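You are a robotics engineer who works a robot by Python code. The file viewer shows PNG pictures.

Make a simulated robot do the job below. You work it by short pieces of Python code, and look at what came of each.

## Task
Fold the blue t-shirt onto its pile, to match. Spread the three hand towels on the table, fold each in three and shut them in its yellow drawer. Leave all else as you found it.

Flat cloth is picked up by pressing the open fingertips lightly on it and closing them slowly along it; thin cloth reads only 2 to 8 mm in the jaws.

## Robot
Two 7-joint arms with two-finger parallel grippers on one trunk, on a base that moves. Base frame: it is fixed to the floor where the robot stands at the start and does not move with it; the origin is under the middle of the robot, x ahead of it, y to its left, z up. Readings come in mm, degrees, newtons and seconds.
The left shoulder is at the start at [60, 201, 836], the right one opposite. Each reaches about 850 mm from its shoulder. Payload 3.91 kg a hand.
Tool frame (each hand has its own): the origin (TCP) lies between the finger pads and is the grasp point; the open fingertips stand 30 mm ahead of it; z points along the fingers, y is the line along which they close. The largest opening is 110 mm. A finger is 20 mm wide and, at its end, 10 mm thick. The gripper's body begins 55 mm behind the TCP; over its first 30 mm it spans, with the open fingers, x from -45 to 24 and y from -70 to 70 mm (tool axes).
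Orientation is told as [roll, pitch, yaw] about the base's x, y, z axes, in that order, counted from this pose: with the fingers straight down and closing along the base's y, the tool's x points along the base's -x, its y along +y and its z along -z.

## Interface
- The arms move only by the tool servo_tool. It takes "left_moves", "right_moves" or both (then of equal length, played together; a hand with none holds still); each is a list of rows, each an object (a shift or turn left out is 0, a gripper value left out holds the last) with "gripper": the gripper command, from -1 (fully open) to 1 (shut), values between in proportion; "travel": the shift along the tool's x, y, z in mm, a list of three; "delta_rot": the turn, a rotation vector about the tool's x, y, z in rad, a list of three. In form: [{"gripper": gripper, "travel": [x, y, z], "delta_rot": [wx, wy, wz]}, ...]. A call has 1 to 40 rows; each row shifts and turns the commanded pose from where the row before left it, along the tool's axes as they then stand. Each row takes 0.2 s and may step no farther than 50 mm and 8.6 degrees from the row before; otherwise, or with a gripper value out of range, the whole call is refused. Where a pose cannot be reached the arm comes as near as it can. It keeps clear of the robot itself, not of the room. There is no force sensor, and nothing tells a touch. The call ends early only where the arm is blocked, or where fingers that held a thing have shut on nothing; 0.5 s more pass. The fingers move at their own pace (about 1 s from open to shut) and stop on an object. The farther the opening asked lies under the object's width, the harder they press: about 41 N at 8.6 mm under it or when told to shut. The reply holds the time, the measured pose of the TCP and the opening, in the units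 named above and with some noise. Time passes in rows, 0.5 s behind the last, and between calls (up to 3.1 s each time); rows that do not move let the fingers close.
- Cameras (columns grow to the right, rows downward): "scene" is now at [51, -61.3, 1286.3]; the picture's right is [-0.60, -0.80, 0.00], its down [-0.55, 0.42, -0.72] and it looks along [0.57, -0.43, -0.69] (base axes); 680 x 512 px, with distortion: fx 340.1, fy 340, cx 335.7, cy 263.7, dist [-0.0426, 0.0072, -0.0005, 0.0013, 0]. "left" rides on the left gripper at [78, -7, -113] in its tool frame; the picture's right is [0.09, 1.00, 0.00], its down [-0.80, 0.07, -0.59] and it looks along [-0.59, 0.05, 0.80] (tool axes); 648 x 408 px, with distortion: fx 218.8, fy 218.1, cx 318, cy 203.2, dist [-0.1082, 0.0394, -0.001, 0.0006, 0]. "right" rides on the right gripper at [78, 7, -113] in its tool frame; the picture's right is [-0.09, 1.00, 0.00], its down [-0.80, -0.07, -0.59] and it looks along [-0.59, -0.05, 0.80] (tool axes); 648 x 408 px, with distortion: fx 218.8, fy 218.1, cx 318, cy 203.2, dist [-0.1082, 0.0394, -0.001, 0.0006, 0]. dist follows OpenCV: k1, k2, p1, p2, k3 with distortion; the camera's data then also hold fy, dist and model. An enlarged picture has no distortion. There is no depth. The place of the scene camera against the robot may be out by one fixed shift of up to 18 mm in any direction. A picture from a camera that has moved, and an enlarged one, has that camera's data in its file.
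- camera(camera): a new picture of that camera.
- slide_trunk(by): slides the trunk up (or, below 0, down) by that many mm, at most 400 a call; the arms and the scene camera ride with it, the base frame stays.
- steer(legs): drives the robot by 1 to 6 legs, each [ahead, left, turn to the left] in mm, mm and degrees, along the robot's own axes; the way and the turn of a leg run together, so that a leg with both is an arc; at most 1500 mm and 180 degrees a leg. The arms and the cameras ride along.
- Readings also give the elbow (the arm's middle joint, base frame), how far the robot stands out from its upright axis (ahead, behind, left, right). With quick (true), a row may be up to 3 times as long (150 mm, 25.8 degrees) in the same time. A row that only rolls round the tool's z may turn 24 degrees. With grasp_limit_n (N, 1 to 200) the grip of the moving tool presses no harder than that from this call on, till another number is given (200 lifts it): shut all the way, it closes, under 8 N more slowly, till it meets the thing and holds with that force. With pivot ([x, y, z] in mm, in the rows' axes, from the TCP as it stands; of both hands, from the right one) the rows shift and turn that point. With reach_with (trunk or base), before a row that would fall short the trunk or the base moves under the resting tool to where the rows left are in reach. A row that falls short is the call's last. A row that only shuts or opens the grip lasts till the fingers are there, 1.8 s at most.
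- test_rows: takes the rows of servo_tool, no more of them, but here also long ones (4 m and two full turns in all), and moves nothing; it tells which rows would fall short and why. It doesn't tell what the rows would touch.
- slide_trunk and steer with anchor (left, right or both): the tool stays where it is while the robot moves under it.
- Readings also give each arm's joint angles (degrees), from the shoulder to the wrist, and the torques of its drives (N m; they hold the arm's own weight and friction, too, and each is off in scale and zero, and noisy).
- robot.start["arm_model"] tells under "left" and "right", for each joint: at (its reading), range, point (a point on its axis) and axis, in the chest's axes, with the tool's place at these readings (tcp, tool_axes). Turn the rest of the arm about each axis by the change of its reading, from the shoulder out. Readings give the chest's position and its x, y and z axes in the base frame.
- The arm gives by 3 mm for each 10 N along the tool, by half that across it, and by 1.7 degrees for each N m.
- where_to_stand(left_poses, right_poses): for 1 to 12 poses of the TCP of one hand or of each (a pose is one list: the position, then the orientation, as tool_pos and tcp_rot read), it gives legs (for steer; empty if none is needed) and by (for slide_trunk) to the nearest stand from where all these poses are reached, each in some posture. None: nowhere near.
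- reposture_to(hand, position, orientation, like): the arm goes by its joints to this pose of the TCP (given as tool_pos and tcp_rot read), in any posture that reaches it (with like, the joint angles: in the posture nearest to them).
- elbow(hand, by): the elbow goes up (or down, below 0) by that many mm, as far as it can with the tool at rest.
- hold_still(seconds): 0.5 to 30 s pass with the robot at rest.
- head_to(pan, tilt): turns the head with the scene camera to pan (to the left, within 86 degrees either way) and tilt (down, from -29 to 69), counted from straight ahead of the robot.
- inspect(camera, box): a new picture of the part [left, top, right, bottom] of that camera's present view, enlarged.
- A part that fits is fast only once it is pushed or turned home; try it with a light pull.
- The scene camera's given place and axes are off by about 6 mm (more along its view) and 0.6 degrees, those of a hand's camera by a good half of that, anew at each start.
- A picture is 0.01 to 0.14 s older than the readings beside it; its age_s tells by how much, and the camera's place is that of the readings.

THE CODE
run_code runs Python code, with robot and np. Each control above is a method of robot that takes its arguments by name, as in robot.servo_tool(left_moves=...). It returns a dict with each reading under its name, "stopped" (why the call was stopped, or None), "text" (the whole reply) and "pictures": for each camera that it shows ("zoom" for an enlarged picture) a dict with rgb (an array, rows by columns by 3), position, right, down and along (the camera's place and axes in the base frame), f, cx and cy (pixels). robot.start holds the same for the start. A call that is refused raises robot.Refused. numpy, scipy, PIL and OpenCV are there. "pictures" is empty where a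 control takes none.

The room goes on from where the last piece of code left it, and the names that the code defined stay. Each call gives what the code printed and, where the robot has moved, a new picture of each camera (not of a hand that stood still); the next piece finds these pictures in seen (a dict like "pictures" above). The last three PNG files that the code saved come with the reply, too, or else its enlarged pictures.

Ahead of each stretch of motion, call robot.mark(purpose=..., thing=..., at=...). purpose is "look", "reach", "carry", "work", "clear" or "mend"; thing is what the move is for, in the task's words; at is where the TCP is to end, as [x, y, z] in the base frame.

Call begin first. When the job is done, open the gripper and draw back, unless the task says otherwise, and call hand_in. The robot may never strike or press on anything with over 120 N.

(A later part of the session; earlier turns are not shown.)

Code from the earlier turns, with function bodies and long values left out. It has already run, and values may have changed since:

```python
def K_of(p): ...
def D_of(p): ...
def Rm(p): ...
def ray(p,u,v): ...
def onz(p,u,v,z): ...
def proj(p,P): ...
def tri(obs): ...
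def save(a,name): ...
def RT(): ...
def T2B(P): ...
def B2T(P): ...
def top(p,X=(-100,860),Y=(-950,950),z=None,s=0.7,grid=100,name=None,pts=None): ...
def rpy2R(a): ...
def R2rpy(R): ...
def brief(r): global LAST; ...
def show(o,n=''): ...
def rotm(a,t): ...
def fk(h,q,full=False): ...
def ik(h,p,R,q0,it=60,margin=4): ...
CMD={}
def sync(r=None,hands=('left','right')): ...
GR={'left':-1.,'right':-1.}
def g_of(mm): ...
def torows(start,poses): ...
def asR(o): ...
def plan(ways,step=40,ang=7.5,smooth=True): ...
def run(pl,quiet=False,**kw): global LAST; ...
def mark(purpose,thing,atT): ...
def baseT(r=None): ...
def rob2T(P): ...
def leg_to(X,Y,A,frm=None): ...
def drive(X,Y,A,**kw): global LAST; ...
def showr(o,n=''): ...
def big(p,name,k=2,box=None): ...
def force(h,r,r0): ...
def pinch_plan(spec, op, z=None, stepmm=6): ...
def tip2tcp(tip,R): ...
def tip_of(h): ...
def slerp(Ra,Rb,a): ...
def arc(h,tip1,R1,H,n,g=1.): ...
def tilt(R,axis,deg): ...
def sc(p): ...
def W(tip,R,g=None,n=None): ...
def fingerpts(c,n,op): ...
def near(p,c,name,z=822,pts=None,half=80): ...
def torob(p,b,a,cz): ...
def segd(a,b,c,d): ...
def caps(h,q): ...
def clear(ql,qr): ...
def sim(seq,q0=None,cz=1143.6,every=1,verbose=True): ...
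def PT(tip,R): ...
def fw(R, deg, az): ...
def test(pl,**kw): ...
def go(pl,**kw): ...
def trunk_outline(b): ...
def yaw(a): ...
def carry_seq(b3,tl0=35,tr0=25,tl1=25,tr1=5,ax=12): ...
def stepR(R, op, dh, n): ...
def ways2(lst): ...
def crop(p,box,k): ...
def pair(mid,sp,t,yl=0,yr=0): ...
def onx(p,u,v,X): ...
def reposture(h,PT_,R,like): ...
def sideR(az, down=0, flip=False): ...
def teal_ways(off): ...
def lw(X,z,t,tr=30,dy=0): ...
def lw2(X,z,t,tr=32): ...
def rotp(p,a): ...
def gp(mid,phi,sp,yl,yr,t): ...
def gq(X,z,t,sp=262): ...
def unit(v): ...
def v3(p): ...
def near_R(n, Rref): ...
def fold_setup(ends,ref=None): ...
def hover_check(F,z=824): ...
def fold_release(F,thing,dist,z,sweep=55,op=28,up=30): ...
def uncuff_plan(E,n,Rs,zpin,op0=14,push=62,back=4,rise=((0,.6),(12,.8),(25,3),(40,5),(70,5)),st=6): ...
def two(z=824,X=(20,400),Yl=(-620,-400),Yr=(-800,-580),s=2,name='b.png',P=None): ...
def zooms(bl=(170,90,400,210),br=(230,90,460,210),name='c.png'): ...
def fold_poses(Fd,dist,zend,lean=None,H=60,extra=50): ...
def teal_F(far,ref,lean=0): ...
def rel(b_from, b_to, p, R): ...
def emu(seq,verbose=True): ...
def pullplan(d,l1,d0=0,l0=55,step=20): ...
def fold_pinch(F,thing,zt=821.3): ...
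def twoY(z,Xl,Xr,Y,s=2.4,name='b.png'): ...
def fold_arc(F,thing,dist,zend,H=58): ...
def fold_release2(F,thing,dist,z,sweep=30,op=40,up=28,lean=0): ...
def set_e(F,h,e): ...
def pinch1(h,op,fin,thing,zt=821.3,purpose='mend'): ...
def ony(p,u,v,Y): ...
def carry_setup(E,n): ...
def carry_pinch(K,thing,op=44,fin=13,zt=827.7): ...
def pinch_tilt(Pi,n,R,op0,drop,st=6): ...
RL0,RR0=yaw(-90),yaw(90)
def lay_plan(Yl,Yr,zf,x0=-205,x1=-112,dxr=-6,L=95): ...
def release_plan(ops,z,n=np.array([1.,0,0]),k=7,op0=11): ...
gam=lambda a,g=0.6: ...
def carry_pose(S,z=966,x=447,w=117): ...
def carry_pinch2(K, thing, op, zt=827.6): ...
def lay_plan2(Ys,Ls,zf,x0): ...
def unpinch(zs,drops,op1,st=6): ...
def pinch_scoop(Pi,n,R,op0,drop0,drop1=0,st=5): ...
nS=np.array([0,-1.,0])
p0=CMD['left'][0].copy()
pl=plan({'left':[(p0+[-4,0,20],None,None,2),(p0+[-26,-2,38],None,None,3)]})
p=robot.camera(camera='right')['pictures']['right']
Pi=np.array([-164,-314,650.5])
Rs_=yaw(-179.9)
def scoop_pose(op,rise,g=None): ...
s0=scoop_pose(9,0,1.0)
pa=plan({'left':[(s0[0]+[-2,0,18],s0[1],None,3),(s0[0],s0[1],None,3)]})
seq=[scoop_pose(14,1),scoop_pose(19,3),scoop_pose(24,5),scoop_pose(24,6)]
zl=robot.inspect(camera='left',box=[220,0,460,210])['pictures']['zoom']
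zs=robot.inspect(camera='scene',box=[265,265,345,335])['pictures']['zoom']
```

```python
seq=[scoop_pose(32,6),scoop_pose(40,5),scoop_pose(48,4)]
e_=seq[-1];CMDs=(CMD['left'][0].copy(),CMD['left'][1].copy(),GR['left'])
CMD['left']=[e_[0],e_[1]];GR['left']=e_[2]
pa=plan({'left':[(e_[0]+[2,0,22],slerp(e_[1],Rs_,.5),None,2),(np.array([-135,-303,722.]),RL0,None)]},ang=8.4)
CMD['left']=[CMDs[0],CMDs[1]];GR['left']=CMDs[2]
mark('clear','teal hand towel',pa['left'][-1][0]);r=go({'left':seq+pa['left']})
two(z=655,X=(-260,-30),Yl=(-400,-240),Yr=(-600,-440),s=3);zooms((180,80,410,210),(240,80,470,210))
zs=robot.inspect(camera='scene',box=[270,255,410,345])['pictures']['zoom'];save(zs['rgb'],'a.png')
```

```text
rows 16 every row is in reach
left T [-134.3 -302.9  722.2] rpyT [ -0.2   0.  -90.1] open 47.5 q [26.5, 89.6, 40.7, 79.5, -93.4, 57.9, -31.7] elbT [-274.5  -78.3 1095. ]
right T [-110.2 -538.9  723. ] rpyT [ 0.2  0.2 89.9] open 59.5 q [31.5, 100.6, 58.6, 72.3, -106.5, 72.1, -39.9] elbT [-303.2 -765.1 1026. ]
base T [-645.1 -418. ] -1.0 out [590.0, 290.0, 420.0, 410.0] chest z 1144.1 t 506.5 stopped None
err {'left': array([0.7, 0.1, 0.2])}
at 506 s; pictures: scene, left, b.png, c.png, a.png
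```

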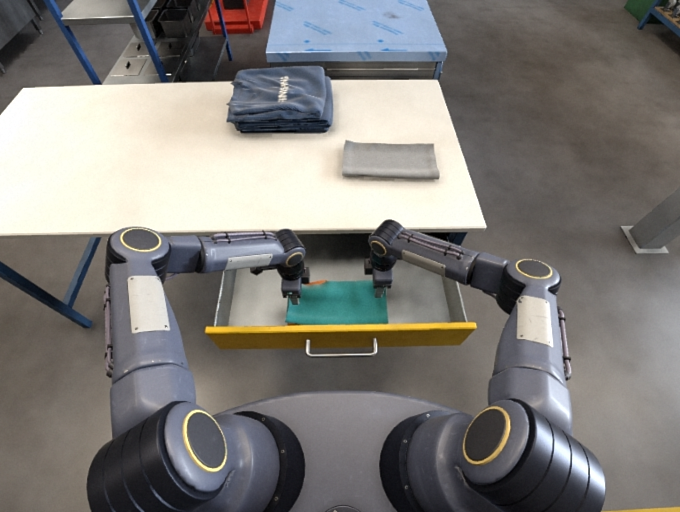

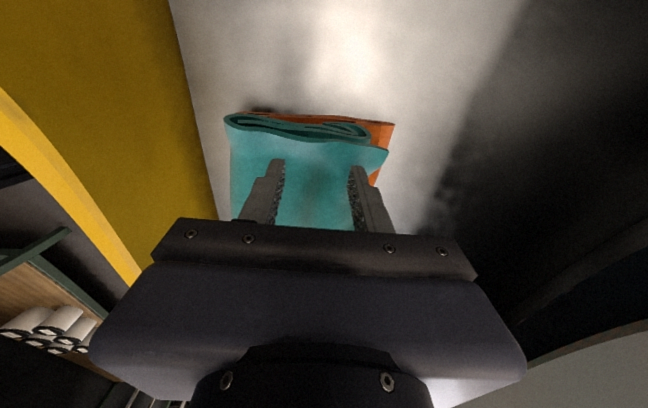

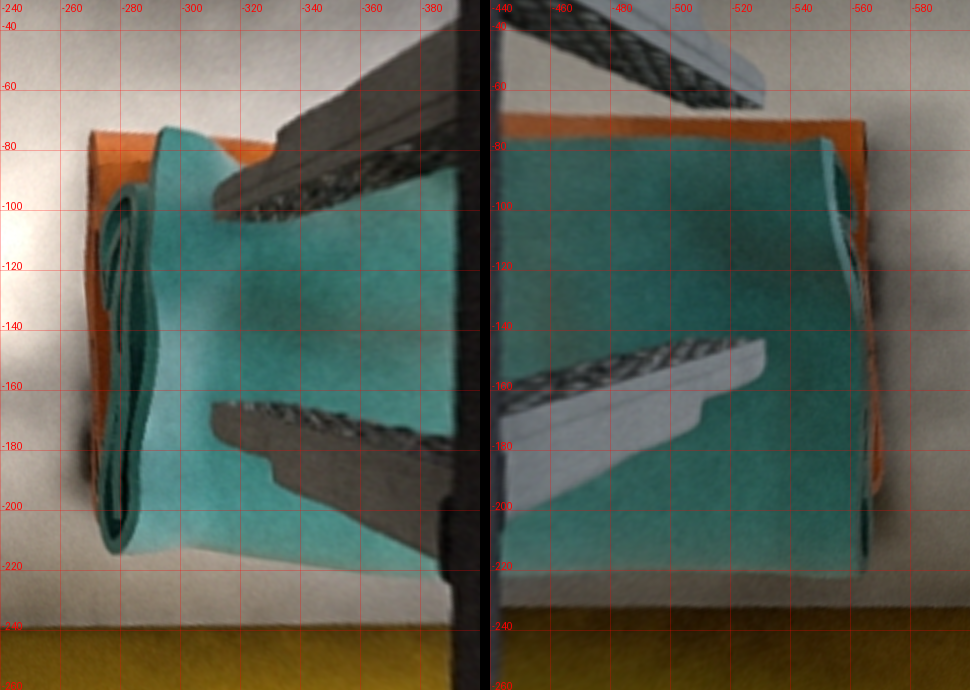

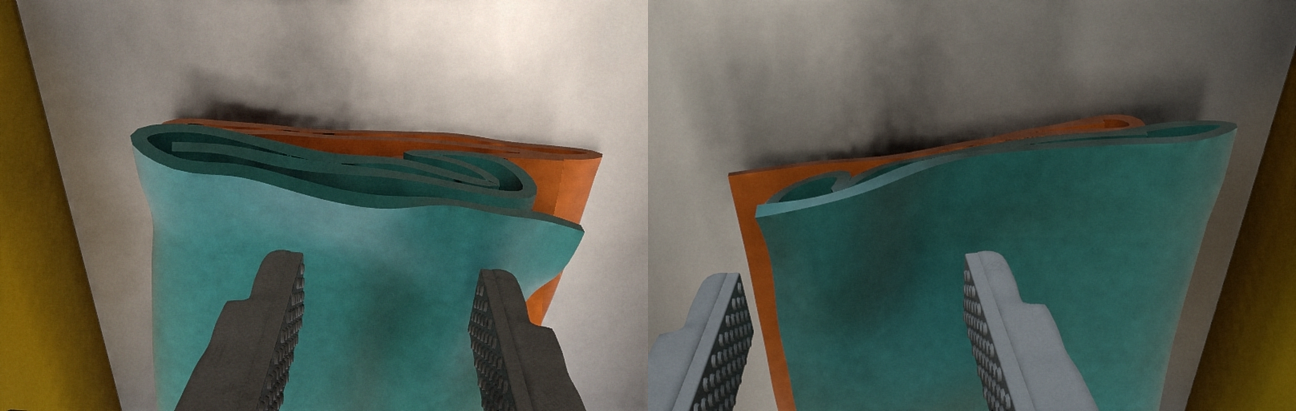

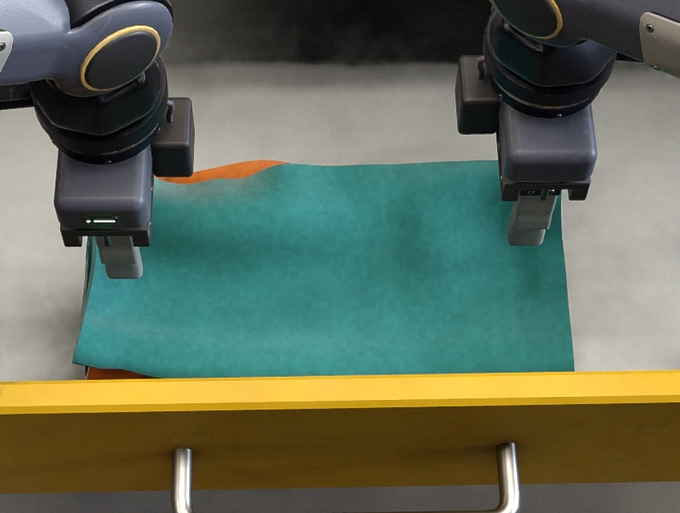

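```python
zs=robot.inspect(camera='scene',box=[325,125,455,195])['pictures']['zoom'];top(sc(zs),X=(160,380),Y=(-780,-410),z=830,s=2.4,grid=20,name='a.png')
nG=unit(np.array([-1,0.042,0]));SG=(-305,-575,-2.4);OPG=48
KG={'left':dict(e=v3((345,-487)),n=nG,R=near_R(nG,RL0)),'right':dict(e=v3((333,-714)),n=nG,R=near_R(nG,RR0))}
def scoopK(K,op,inside=41,zt=827.6,drop=8.5):
    return {h:pinch_scoop(K[h]['e']+K[h]['n']*(inside+5)+[0,0,zt],K[h]['n'],K[h]['R'],op,drop) for h in K}
OG=scoopK(KG,OPG);bb,aa=baseT();B0=(bb[0],bb[1],aa)
pre={h:rel(SG,B0,OG[h][0][0]+[0,0,48],slerp(KG[h]['R'],OG[h][0][1],.5)) for h in KG};print(pre['left'][0],pre['right'][0])
seq=[(B0,{h:(CMD[h][0]+[0,0,150],CMD[h][1]) for h in CMD}),(B0,pre),(SG,{h:OG[h][0][:2] for h in KG}),(SG,{h:OG[h][-1][:2] for h in KG})];t=emu(seq)
if 'short' not in t:
    pl=plan({h:[(CMD[h][0]*[0,1,0]+[-115,0,868],None,None),(pre[h][0],pre[h][1],g_of(OPG))] for h in KG},step=40)
    mark('reach','grey hand towel',OG['left'][0][0]);r=go(pl,quiet=True)
    r=drive(*SG);two(z=828,X=(170,390),Yl=(-580,-420),Yr=(-780,-620),s=3)
```

```text
[ -10.3 -313.9  901. ] [ -16.8 -541.1  901. ]
every row is in reach
rows 7 every row is in reach
left T [ 329.4 -485.4  901. ] rpyT [ -4.1  -0.1 -92.5] open 47.5 q [12.1, 81.9, 53.4, 50.1, -74.0, 82.6, -56.7] elbT [  93.2 -304.7 1165. ]
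right T [ 318.2 -711.5  900.8] rpyT [ 4.   0.1 87.6] open 48.5 q [16.6, 88.2, 70.7, 51.7, -90.8, 90.6, -54.2] elbT [  68.9 -883.1 1121. ]
base T [-306.8 -575.4] -1.7 out [700.0, 290.0, 360.0, 360.0] chest z 1144.4 t 511.2 stopped None
at 511 s; pictures: scene, right, left, a.png, b.png
```

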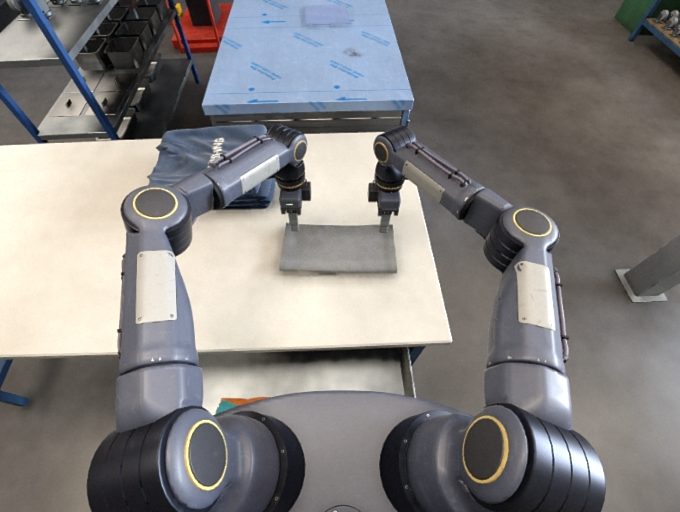

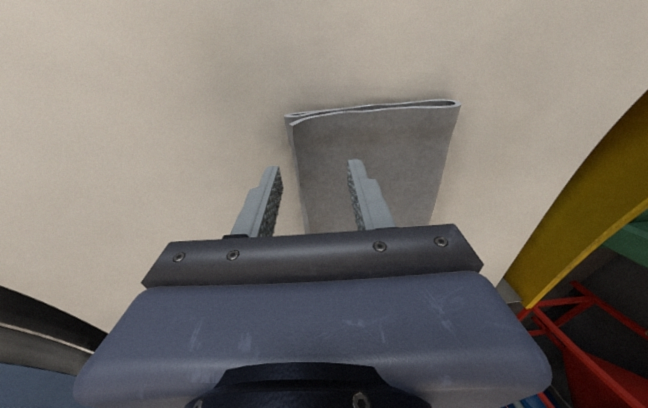

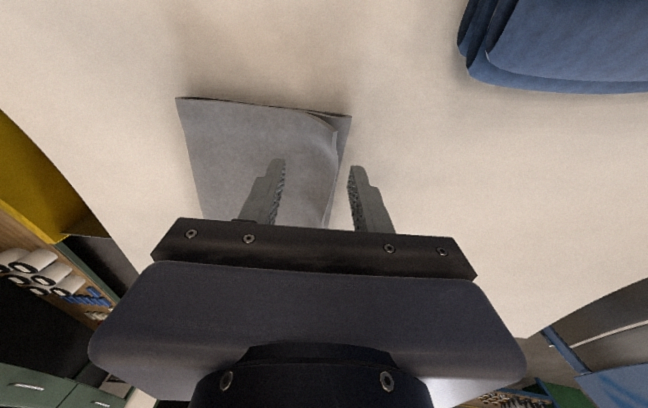

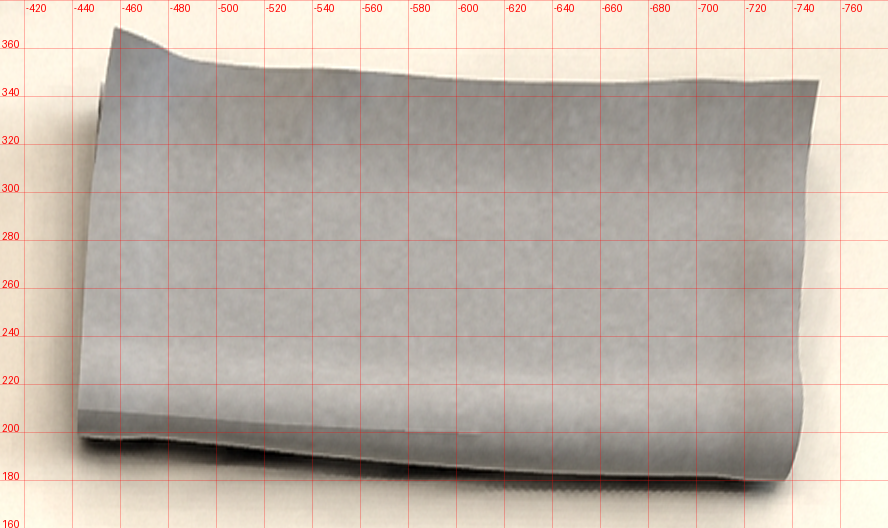

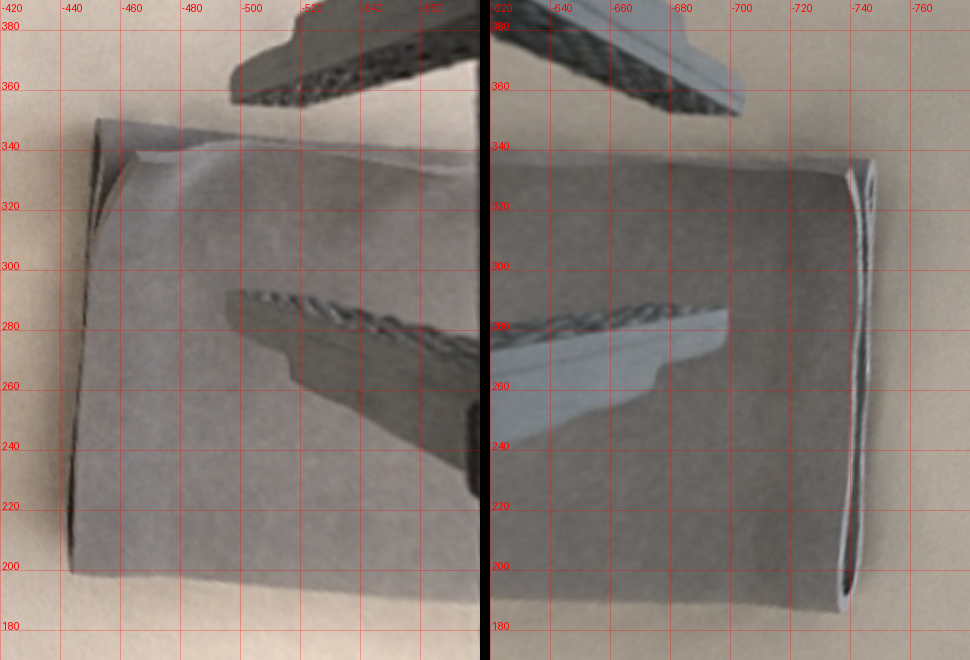

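```python
KG['left']['e']=v3((346,-486));OG=scoopK(KG,OPG)
pa=plan({h:[(OG[h][0][0]+[0,0,18],OG[h][0][1],None,2),(OG[h][0][0],OG[h][0][1],None,3)] for h in KG},step=25)
mark('reach','grey hand towel',OG['left'][-1][0]);r=go({h:pa[h]+OG[h] for h in KG})
zooms((200,90,430,210),(200,90,430,210))
```

```text
rows 15 every row is in reach
left T [ 310.8 -485.   860.2] rpyT [  0.1   0.1 -92.7] open 7.2 q [16.6, 82.7, 51.3, 60.5, -79.1, 73.6, -49.9] elbT [  88.1 -282.2 1154. ]
right T [ 297.7 -712.1  862.2] rpyT [-0.3 -0.1 87.6] open 7.9 q [22.6, 89.8, 67.9, 62.8, -95.1, 83.2, -47.7] elbT [  56.8 -911.1 1104. ]
base T [-306.7 -575.3] -1.7 out [670.0, 290.0, 380.0, 390.0] chest z 1146.6 t 514.4 stopped None
err {'left': array([ 0.2, -0.5,  2.6]), 'right': array([0.2, 0.4, 4.6])}
at 514 s; pictures: scene, right, left, c.png
```

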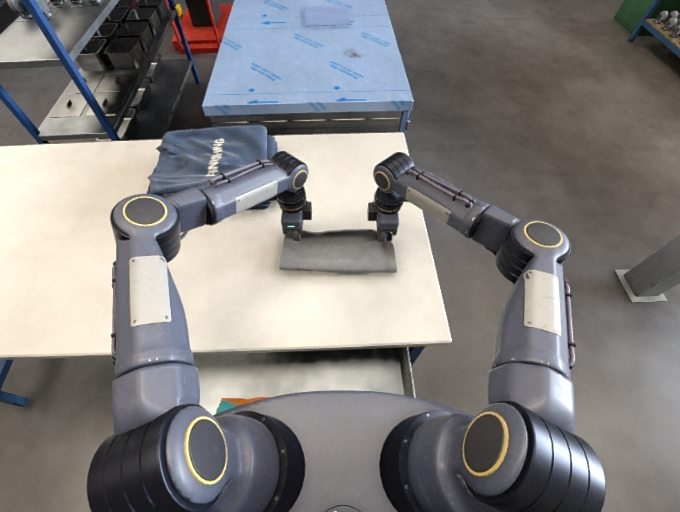

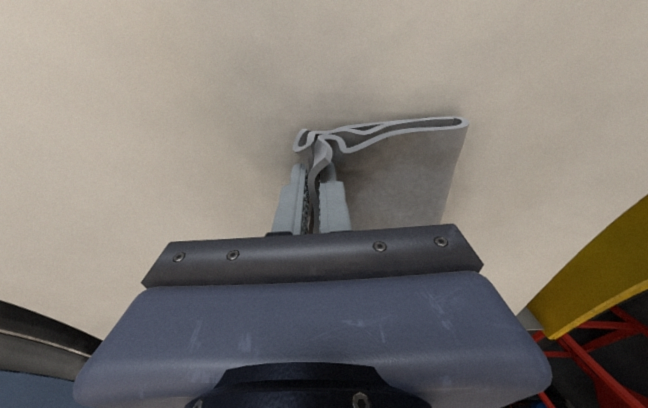

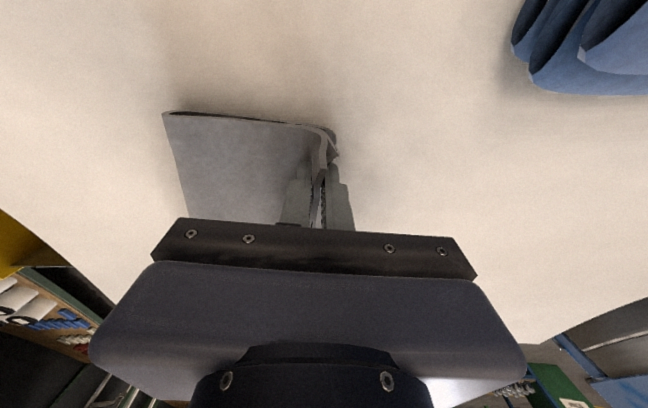

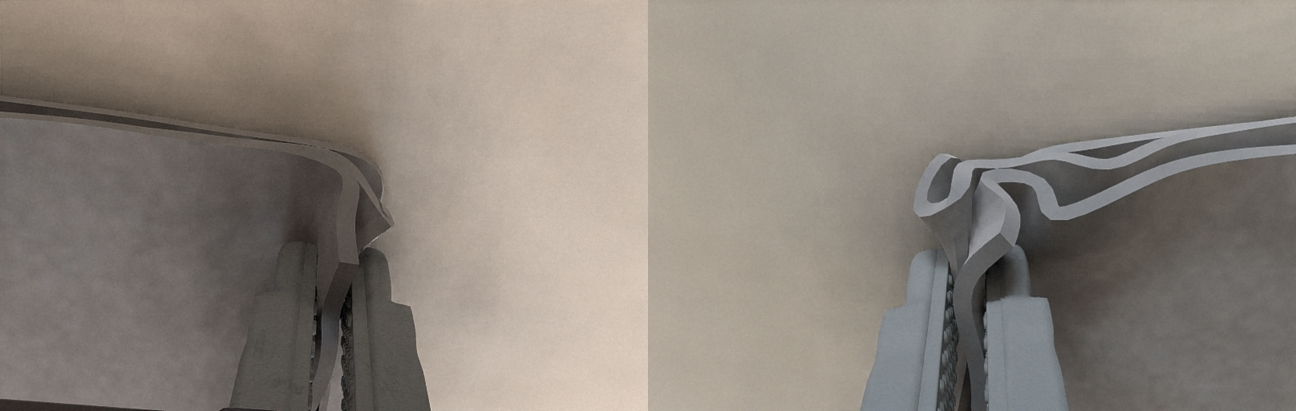

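```python
pl=plan({h:[(CMD[h][0]+[-6,0,34],None,None,3)] for h in KG});mark('carry','grey hand towel',pl['left'][-1][0]);r=go(pl)
zooms((200,90,430,210),(200,90,430,210))
```

```text
rows 3 every row is in reach
left T [ 304.3 -484.2  891.8] rpyT [  0.    0.  -92.6] open 7.0 q [16.8, 78.6, 52.3, 64.1, -77.2, 75.7, -48.5] elbT [  84.4 -273.9 1175. ]
right T [ 291.2 -712.1  891.6] rpyT [-0.2 -0.1 87.6] open 7.2 q [23.1, 86.9, 69.9, 66.3, -93.9, 86.3, -46.0] elbT [  54.2 -919.3 1117. ]
base T [-306.8 -575.4] -1.7 out [660.0, 290.0, 390.0, 400.0] chest z 1144.9 t 515.4 stopped None
err {'left': array([-0.2,  0.3,  0.2]), 'right': array([-0.3,  0.4,  0. ])}
at 516 s; pictures: scene, right, left, c.png
```

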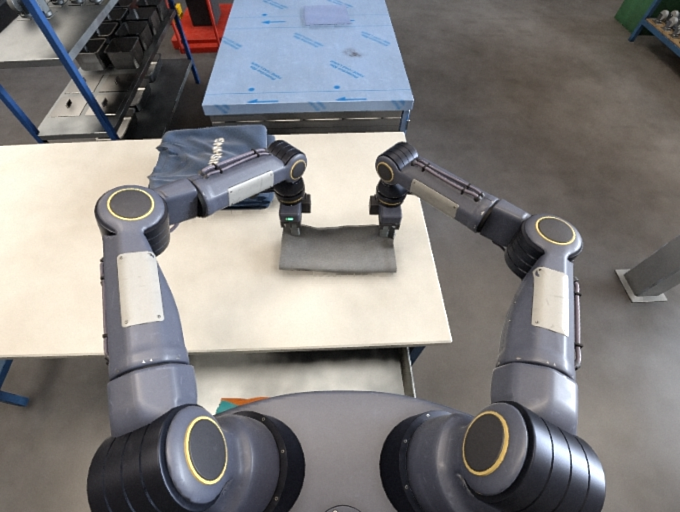

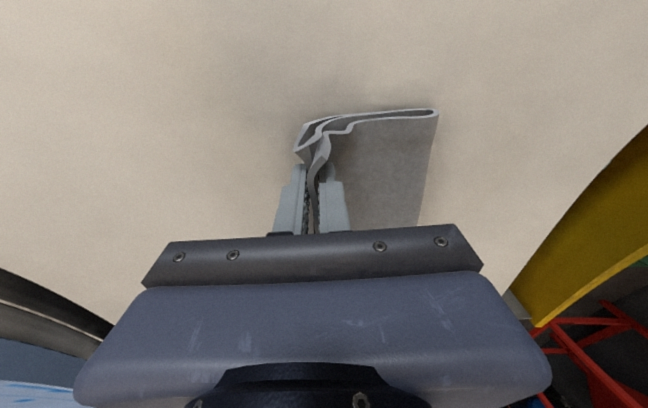

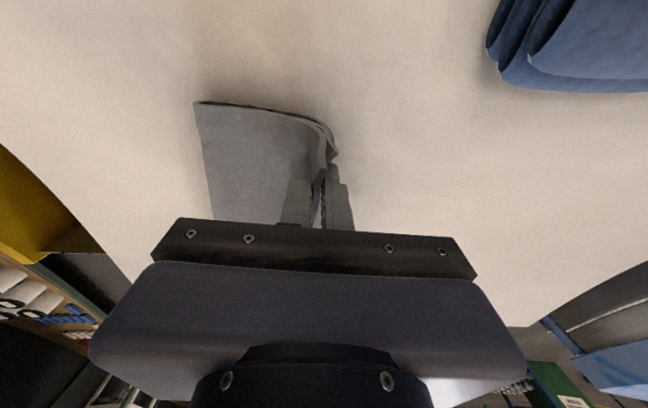

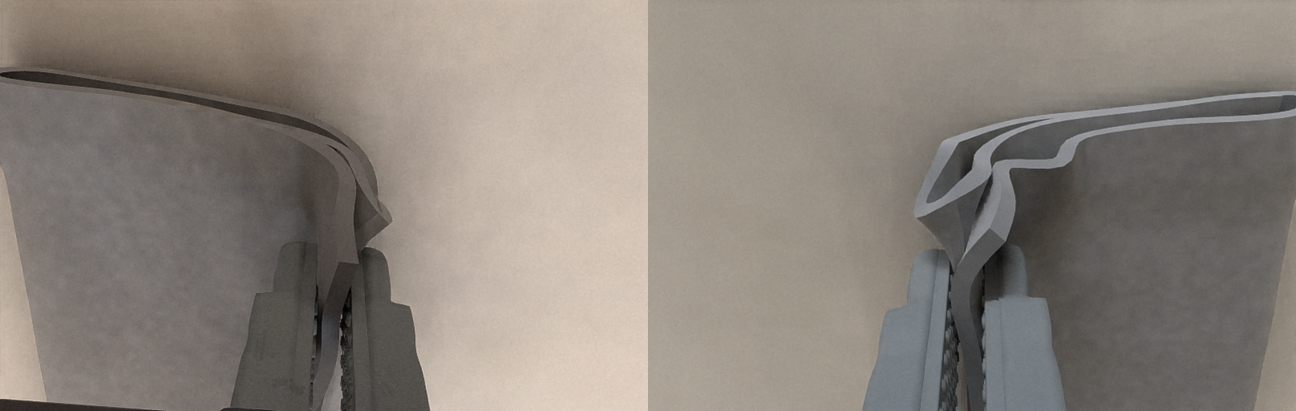

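```python
bb,aa=baseT();B0=(bb[0],bb[1],aa);C=carry_pose(B0,z=972,w=114.5)
pl=plan({h:[(CMD[h][0]*.7+C[h][0]*.3+[0,0,25],None,None),(CMD[h][0]*.35+C[h][0]*.65+[0,0,26],None,None),(C[h][0],C[h][1],None)] for h in KG},step=30)
mark('carry','grey hand towel',np.array([-105,-303,705.]));r=go(pl)
if min(r['left_opening'],r['right_opening'])>5.5: r=drive(-644,-418,0)
zooms((240,70,400,200),(240,70,400,200));two(z=660,X=(-270,-20),Yl=(-500,-240),Yr=(-600,-380),s=2.2)
```

```text
rows 8 every row is in reach
left T [ 142.9 -474.1 1001.9] rpyT [ -0.2   0.  -91.7] open 7.0 q [27.6, 55.5, 62.3, 105.2, -68.7, 76.6, -25.9] elbT [  16. -197. 1281.]
right T [ 137.1 -703.4 1002.1] rpyT [ 0.1 -0.2 88. ] open 7.2 q [33.5, 72.7, 80.5, 104.7, -82.7, 95.3, -21.5] elbT [  11.1 -988.6 1179. ]
base T [-306.7 -575.3] -1.7 out [500.0, 290.0, 460.0, 470.0] chest z 1145.1 t 518.0 stopped None
err {'left': array([-0.5,  0. , -0.1]), 'right': array([ 0.5, -0.4,  0.1])}
left T [-192.3 -306.4 1002.1] rpyT [ -0.2   0.  -90.8] open 7.0 q [27.6, 55.5, 62.4, 105.2, -68.7, 76.6, -26.0] elbT [-322.8  -31.8 1281.1]
right T [-194.8 -535.7 1002.3] rpyT [ 0.1 -0.2 89. ] open 7.2 q [33.5, 72.7, 80.5, 104.8, -82.6, 95.3, -21.4] elbT [-315.1 -823.5 1179. ]
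base T [-635.6 -415.9] -1.2 out [500.0, 290.0, 460.0, 470.0] chest z 1145.1 t 520.8 stopped None
at 522 s; pictures: scene, right, left, c.png, b.png
```

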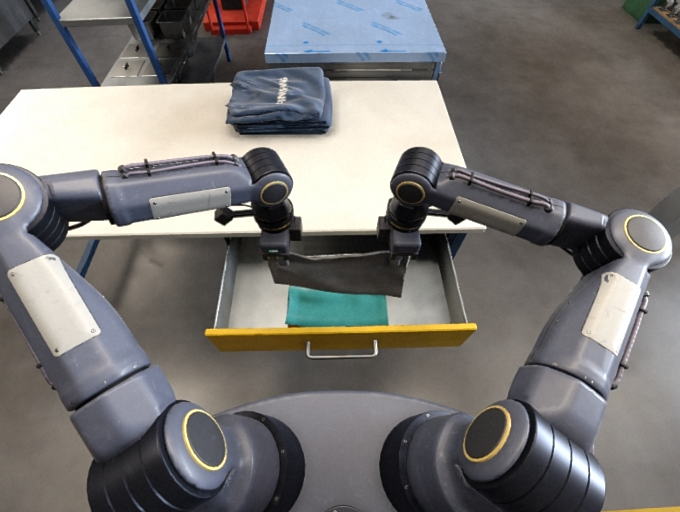

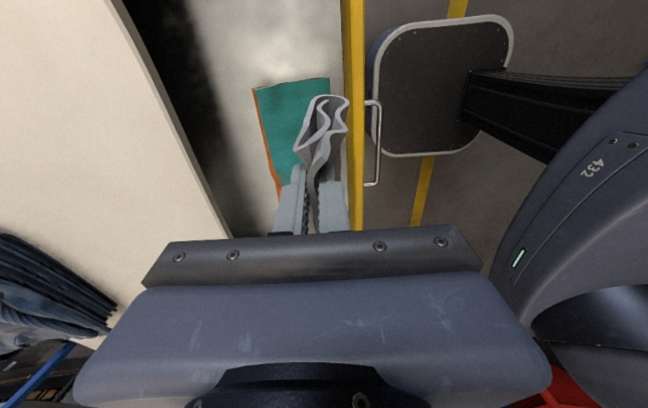

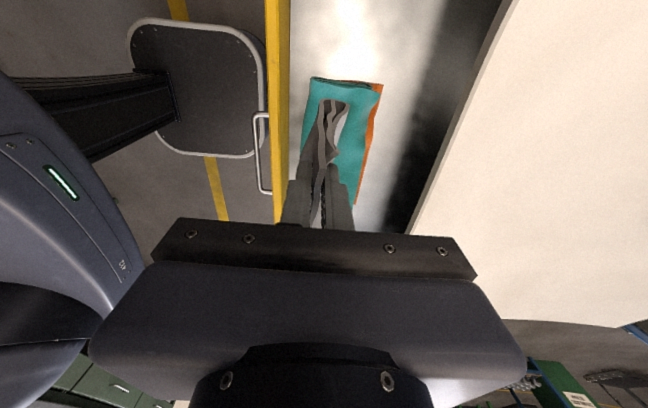

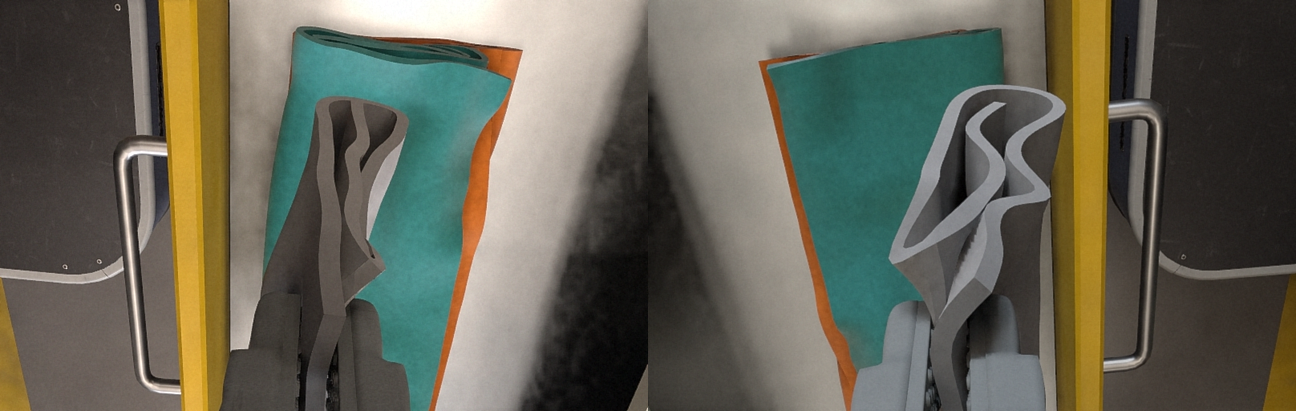

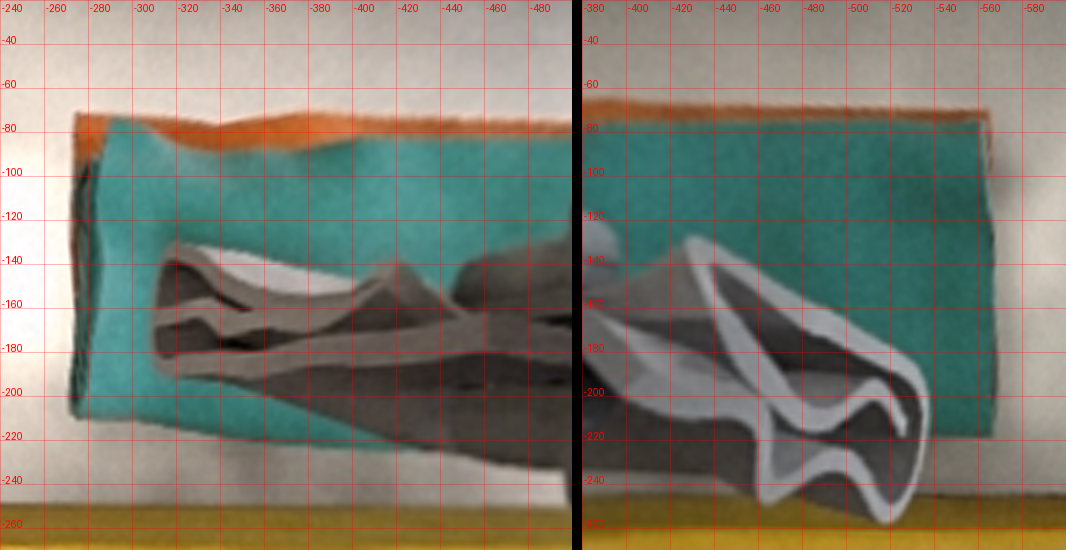

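```python
ws={}
for h,R,Y in(('left',RL0,-305),('right',RR0,-534)):
    ws[h]=[W((-209,Y,795),R),W((-205,Y,763),R,None,2),W((-170,Y,728),fw(R,3,0),None,3),W((-130,Y,700),fw(R,7,0),None,3),W((-108,Y,686),fw(R,8,0),None,3)]
pl=plan(ws,step=38);mark('carry','grey hand towel',pl['left'][-1][0]);r=go(pl)
zooms((180,80,410,210),(240,80,470,210));two(z=665,X=(-260,-30),Yl=(-400,-240),Yr=(-600,-440),s=3)
```

```text
rows 16 every row is in reach
left T [-112.1 -305.5  716. ] rpyT [  7.7  -0.1 -89.7] open 6.7 q [25.5, 89.3, 37.4, 80.9, -102.0, 51.5, -23.5] elbT [-266.   -81.9 1100. ]
right T [-112.7 -533.5  715.6] rpyT [-7.9 -0.1 90.1] open 7.2 q [34.1, 100.2, 55.0, 79.7, -115.9, 65.9, -31.5] elbT [-307.8 -777.1 1025. ]
base T [-635.7 -415.9] -1.2 out [580.0, 290.0, 420.0, 430.0] chest z 1145.3 t 525.4 stopped None
err {'left': array([ 0.1, -0.5,  0.3]), 'right': array([-0.5,  0.5, -0.1])}
at 526 s; pictures: scene, right, left, c.png, b.png
```

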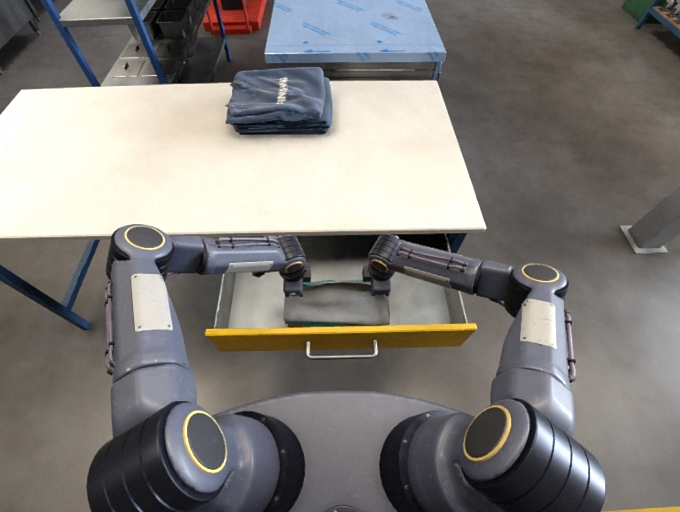

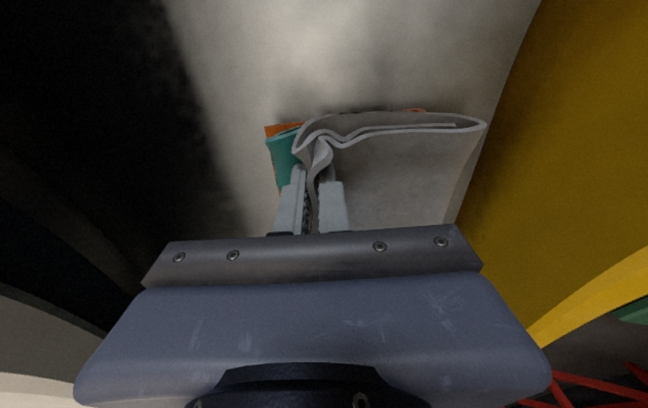

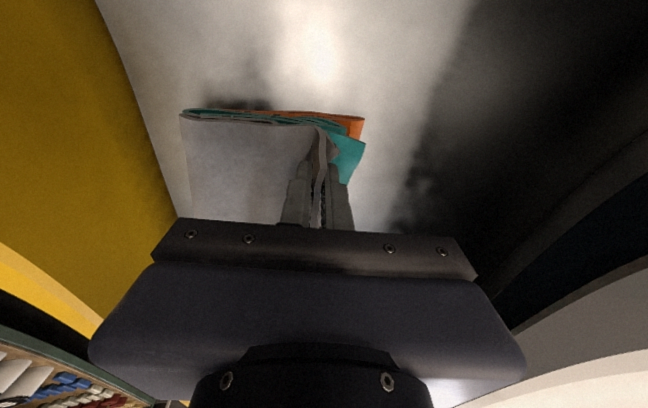

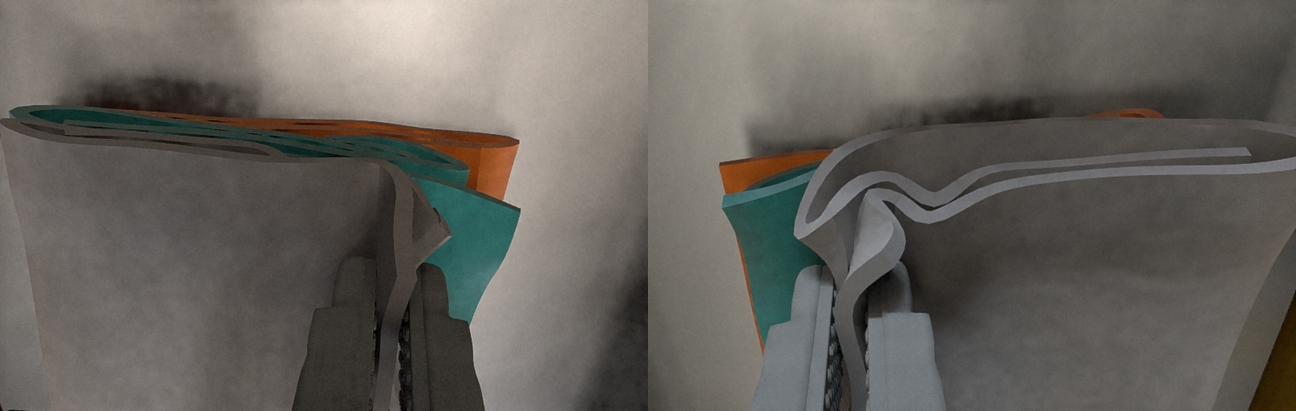

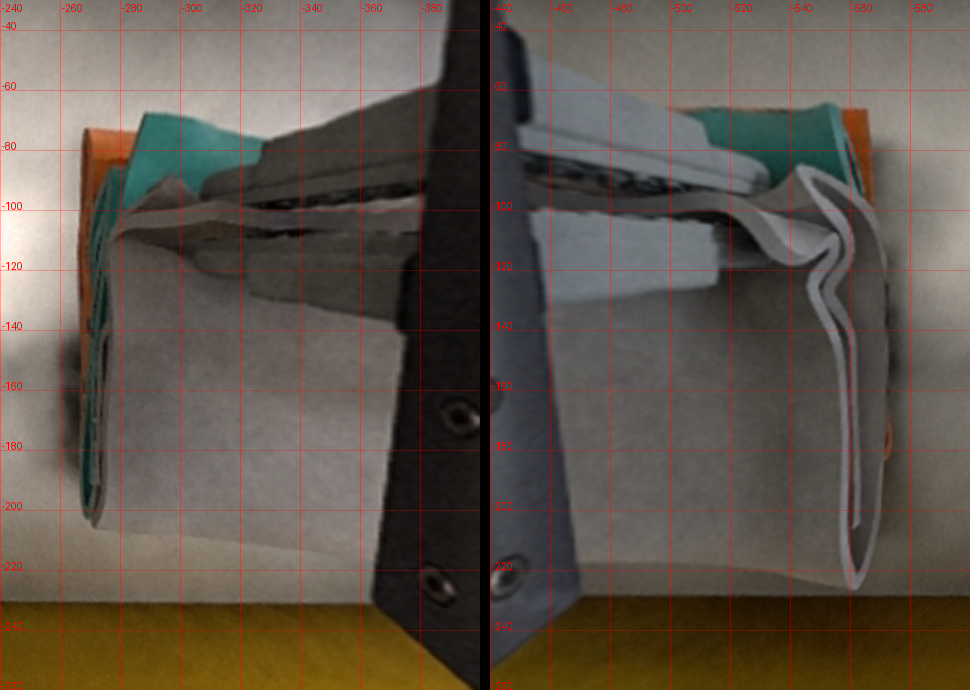

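```python
ws={}
for h,R in(('left',RL0),('right',RR0)):
    t=tip_of(h)
    ws[h]=[W(t+[3,0,-3],fw(R,9,0),g_of(15),2),W(t+[17,0,-3],fw(R,12,0),g_of(40),3),W(t+[27,0,-2],fw(R,15,0),None,2),W(t+[24,0,26],fw(R,15,0),None,2)]
pl=plan(ws,step=20);mark('clear','grey hand towel',pl['left'][-1][0]);r=go(pl)
zooms((150,80,380,210),(260,80,490,210));two(z=675,X=(-260,-30),Yl=(-400,-240),Yr=(-600,-440),s=3)
zs=robot.inspect(camera='scene',box=[270,255,410,345])['pictures']['zoom'];save(zs['rgb'],'a.png')
```

```text
rows 9 every row is in reach
left T [ -92.  -304.7  740.8] rpyT [ 14.9   0.  -89.8] open 40.3 q [25.3, 86.2, 37.6, 84.5, -109.5, 49.8, -16.7] elbT [-265.6  -76.6 1117. ]
right T [ -91.3 -534.7  741.2] rpyT [-14.8   0.   89.9] open 40.3 q [34.2, 97.6, 55.7, 83.0, -121.0, 64.2, -27.5] elbT [-306.6 -784.1 1039. ]
base T [-635.6 -415.9] -1.2 out [590.0, 290.0, 420.0, 440.0] chest z 1145.1 t 528.6 stopped None
err {'left': array([-0.2,  0.3, -0.2]), 'right': array([ 0.4, -0.7,  0.2])}
at 529 s; pictures: scene, right, left, c.png, b.png, a.png
```

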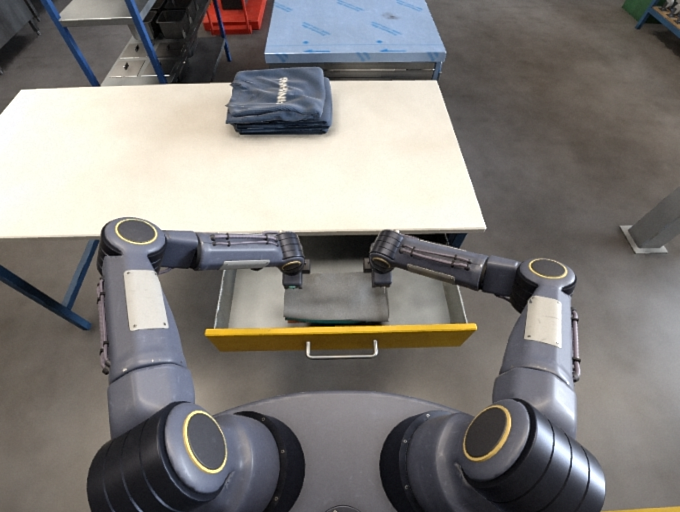

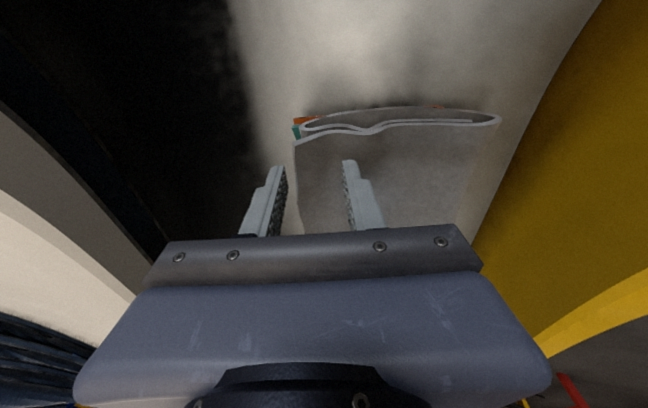

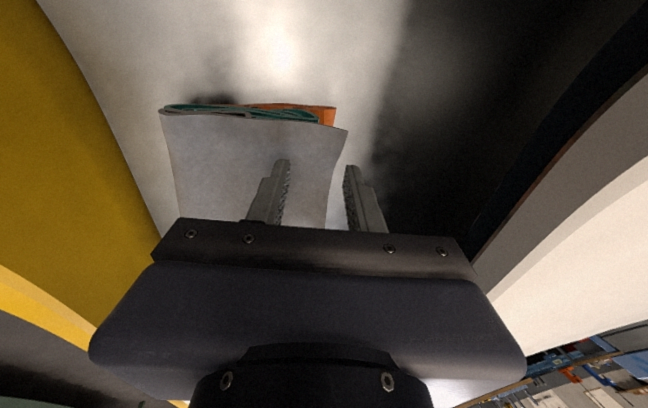

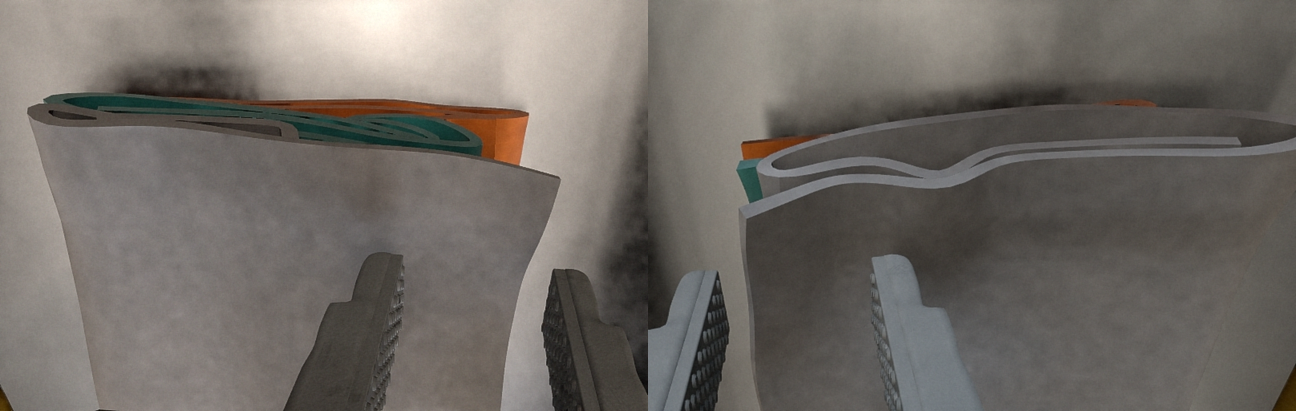

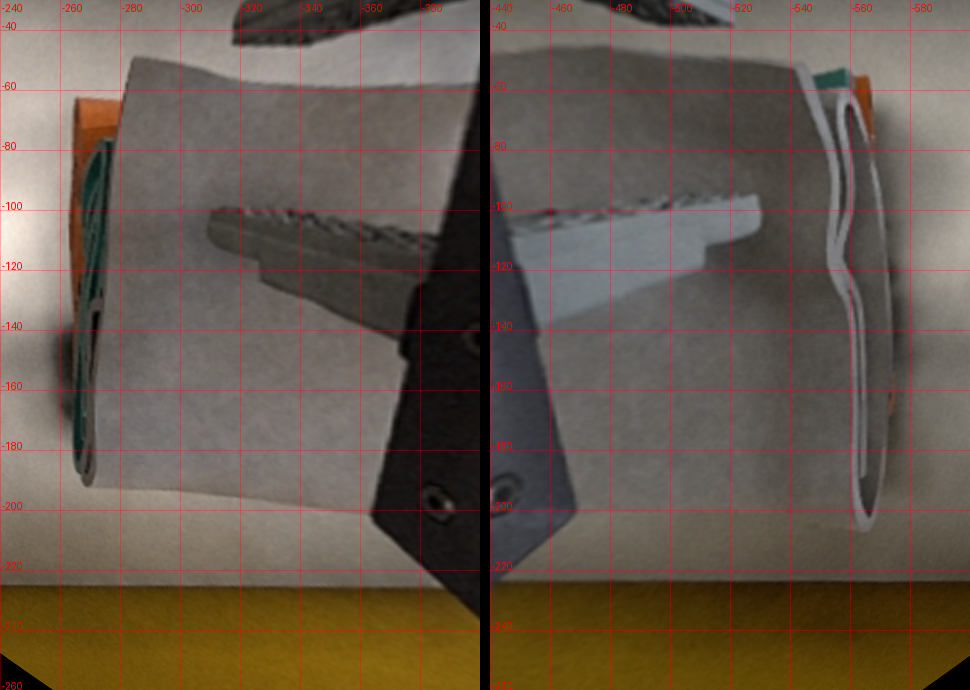

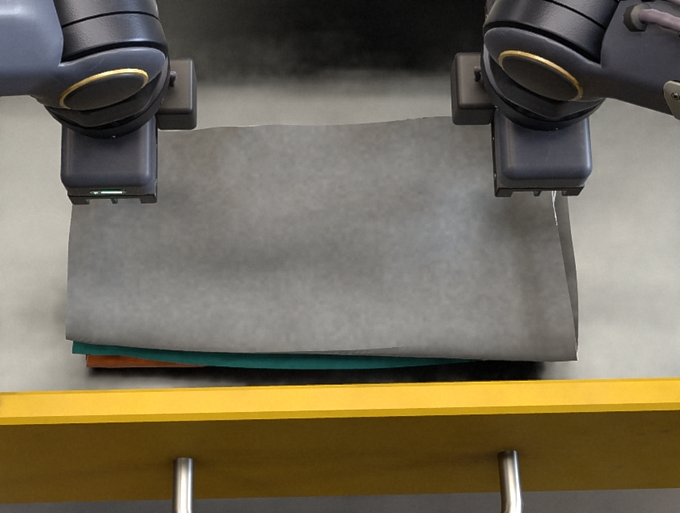

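```python
def push_pose(xf,lean,z=722,Y=-432):
    # leading fingertip corner at (xf, z)
    a=np.radians(lean);R=fw(yaw(90),lean,0);tip=np.array([xf-9*np.cos(a),Y,z-9*np.sin(a)]);return W(tip,R,1.0)
Lrest=W((-130,-190,900),RL0,g_of(60))
appr={'right':[W((-115,-520,790),fw(RR0,15,0),g_of(20)),W((-235,-460,792),fw(RR0,17,0),1.0),push_pose(-291,20,772),push_pose(-284,20,726)],
      'left':[W((-115,-290,800),fw(RL0,10,0)),W((-125,-230,870),fw(RL0,4,0)),Lrest,Lrest]}
plA=plan(appr,step=38);test(plA)
pp_=[push_pose(x,l) for x,l in((-268,21),(-180,28),(-90,42),(-30,55),(10,58),(22,58))]
bb,aa=baseT();B0=(bb[0],bb[1],aa)
seq=[(B0,{'right':w[:2],'left':v[:2]}) for w,v in zip(appr['right'],appr['left'])]+[(B0,{'right':w[:2]}) for w in pp_];emu(seq);q,w=sim(seq)
zs=robot.inspect(camera='scene',box=[200,215,490,365])['pictures']['zoom'];save(gam(zs['rgb'],.6),'a.png')
```

```text
rows 11 every row is in reach
every row is in reach
0 {'right': (np.float64(0.0), [34, 91, 60, 96, -117, 73, -21]), 'left': (np.float64(0.0), [28, 74, 44, 95, -96, 57, -22])} clear 134
1 {'right': (np.float64(0.0), [30, 95, 56, 116, -128, 84, 4]), 'left': (np.float64(0.0), [35, 63, 50, 97, -80, 64, -37])} clear 149
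2 {'right': (np.float64(0.0), [25, 104, 48, 122, -139, 90, 19]), 'left': (np.float64(0.0), [39, 59, 53, 94, -73, 69, -47])} clear 205
3 {'right': (np.float64(0.0), [27, 107, 43, 116, -144, 85, 18]), 'left': (np.float64(0.0), [39, 59, 53, 94, -73, 69, -47])} clear 225
4 {'right': (np.float64(0.0), [27, 106, 43, 114, -145, 83, 16])} clear 221
5 {'right': (np.float64(0.0), [25, 104, 45, 104, -147, 75, 11])} clear 192
6 {'right': (np.float64(0.1), [23, 104, 43, 92, -160, 68, 14])} clear 188
7 {'right': (np.float64(0.0), [0, 97, 15, 81, -160, 59, 49])} clear 193
8 {'right': (np.float64(0.0), [-3, 99, 11, 72, -160, 54, 51])} clear 193
9 {'right': (np.float64(0.0), [-3, 99, 11, 69, -159, 52, 50])} clear 190
at 529 s; pictures: scene, a.png
```

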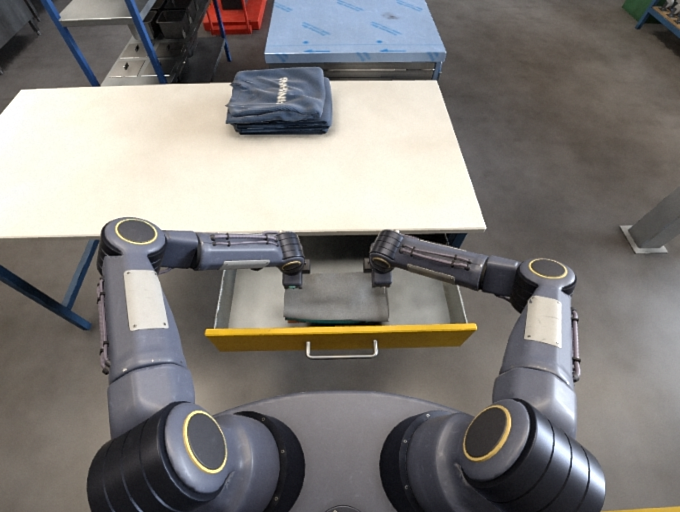

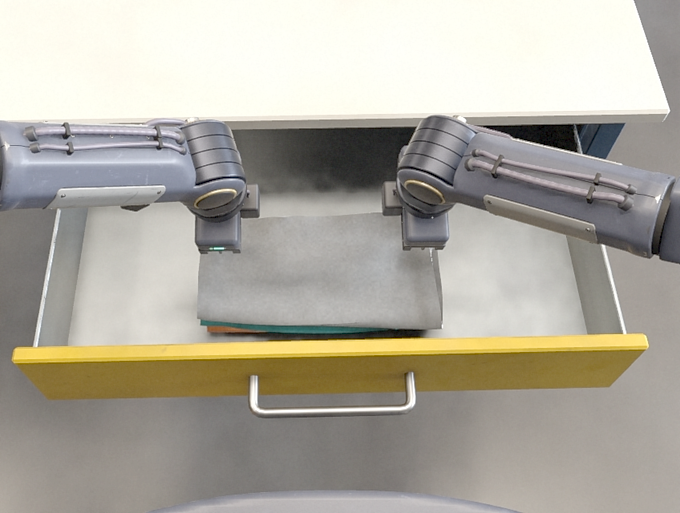

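```python
mark('reach','yellow drawer',plA['right'][-1][0]);r=go(plA)
zs=robot.inspect(camera='scene',box=[260,245,420,365])['pictures']['zoom'];save(zs['rgb'],'a.png')
```

```text
rows 11 every row is in reach
left T [-129.6 -189.4  929.6] rpyT [ -0.   -0.1 -90.1] open 60.2 q [39.2, 59.6, 54.3, 94.5, -73.8, 69.8, -46.2] elbT [-343.4   13.1 1243. ]
right T [-303.4 -431.2  750.4] rpyT [-19.9   0.1  89.9] open 0.0 q [20.6, 101.5, 38.4, 116.6, -140.8, 79.7, 25.2] elbT [-272.6 -709.3 1042. ]
base T [-635.6 -415.9] -1.2 out [560.0, 290.0, 520.0, 360.0] chest z 1144.9 t 531.5 stopped None
err {'right': array([-0.6,  0.8, -0.7]), 'left': array([ 0.4,  0.6, -0.4])}
at 532 s; pictures: scene, right, left, a.png
```

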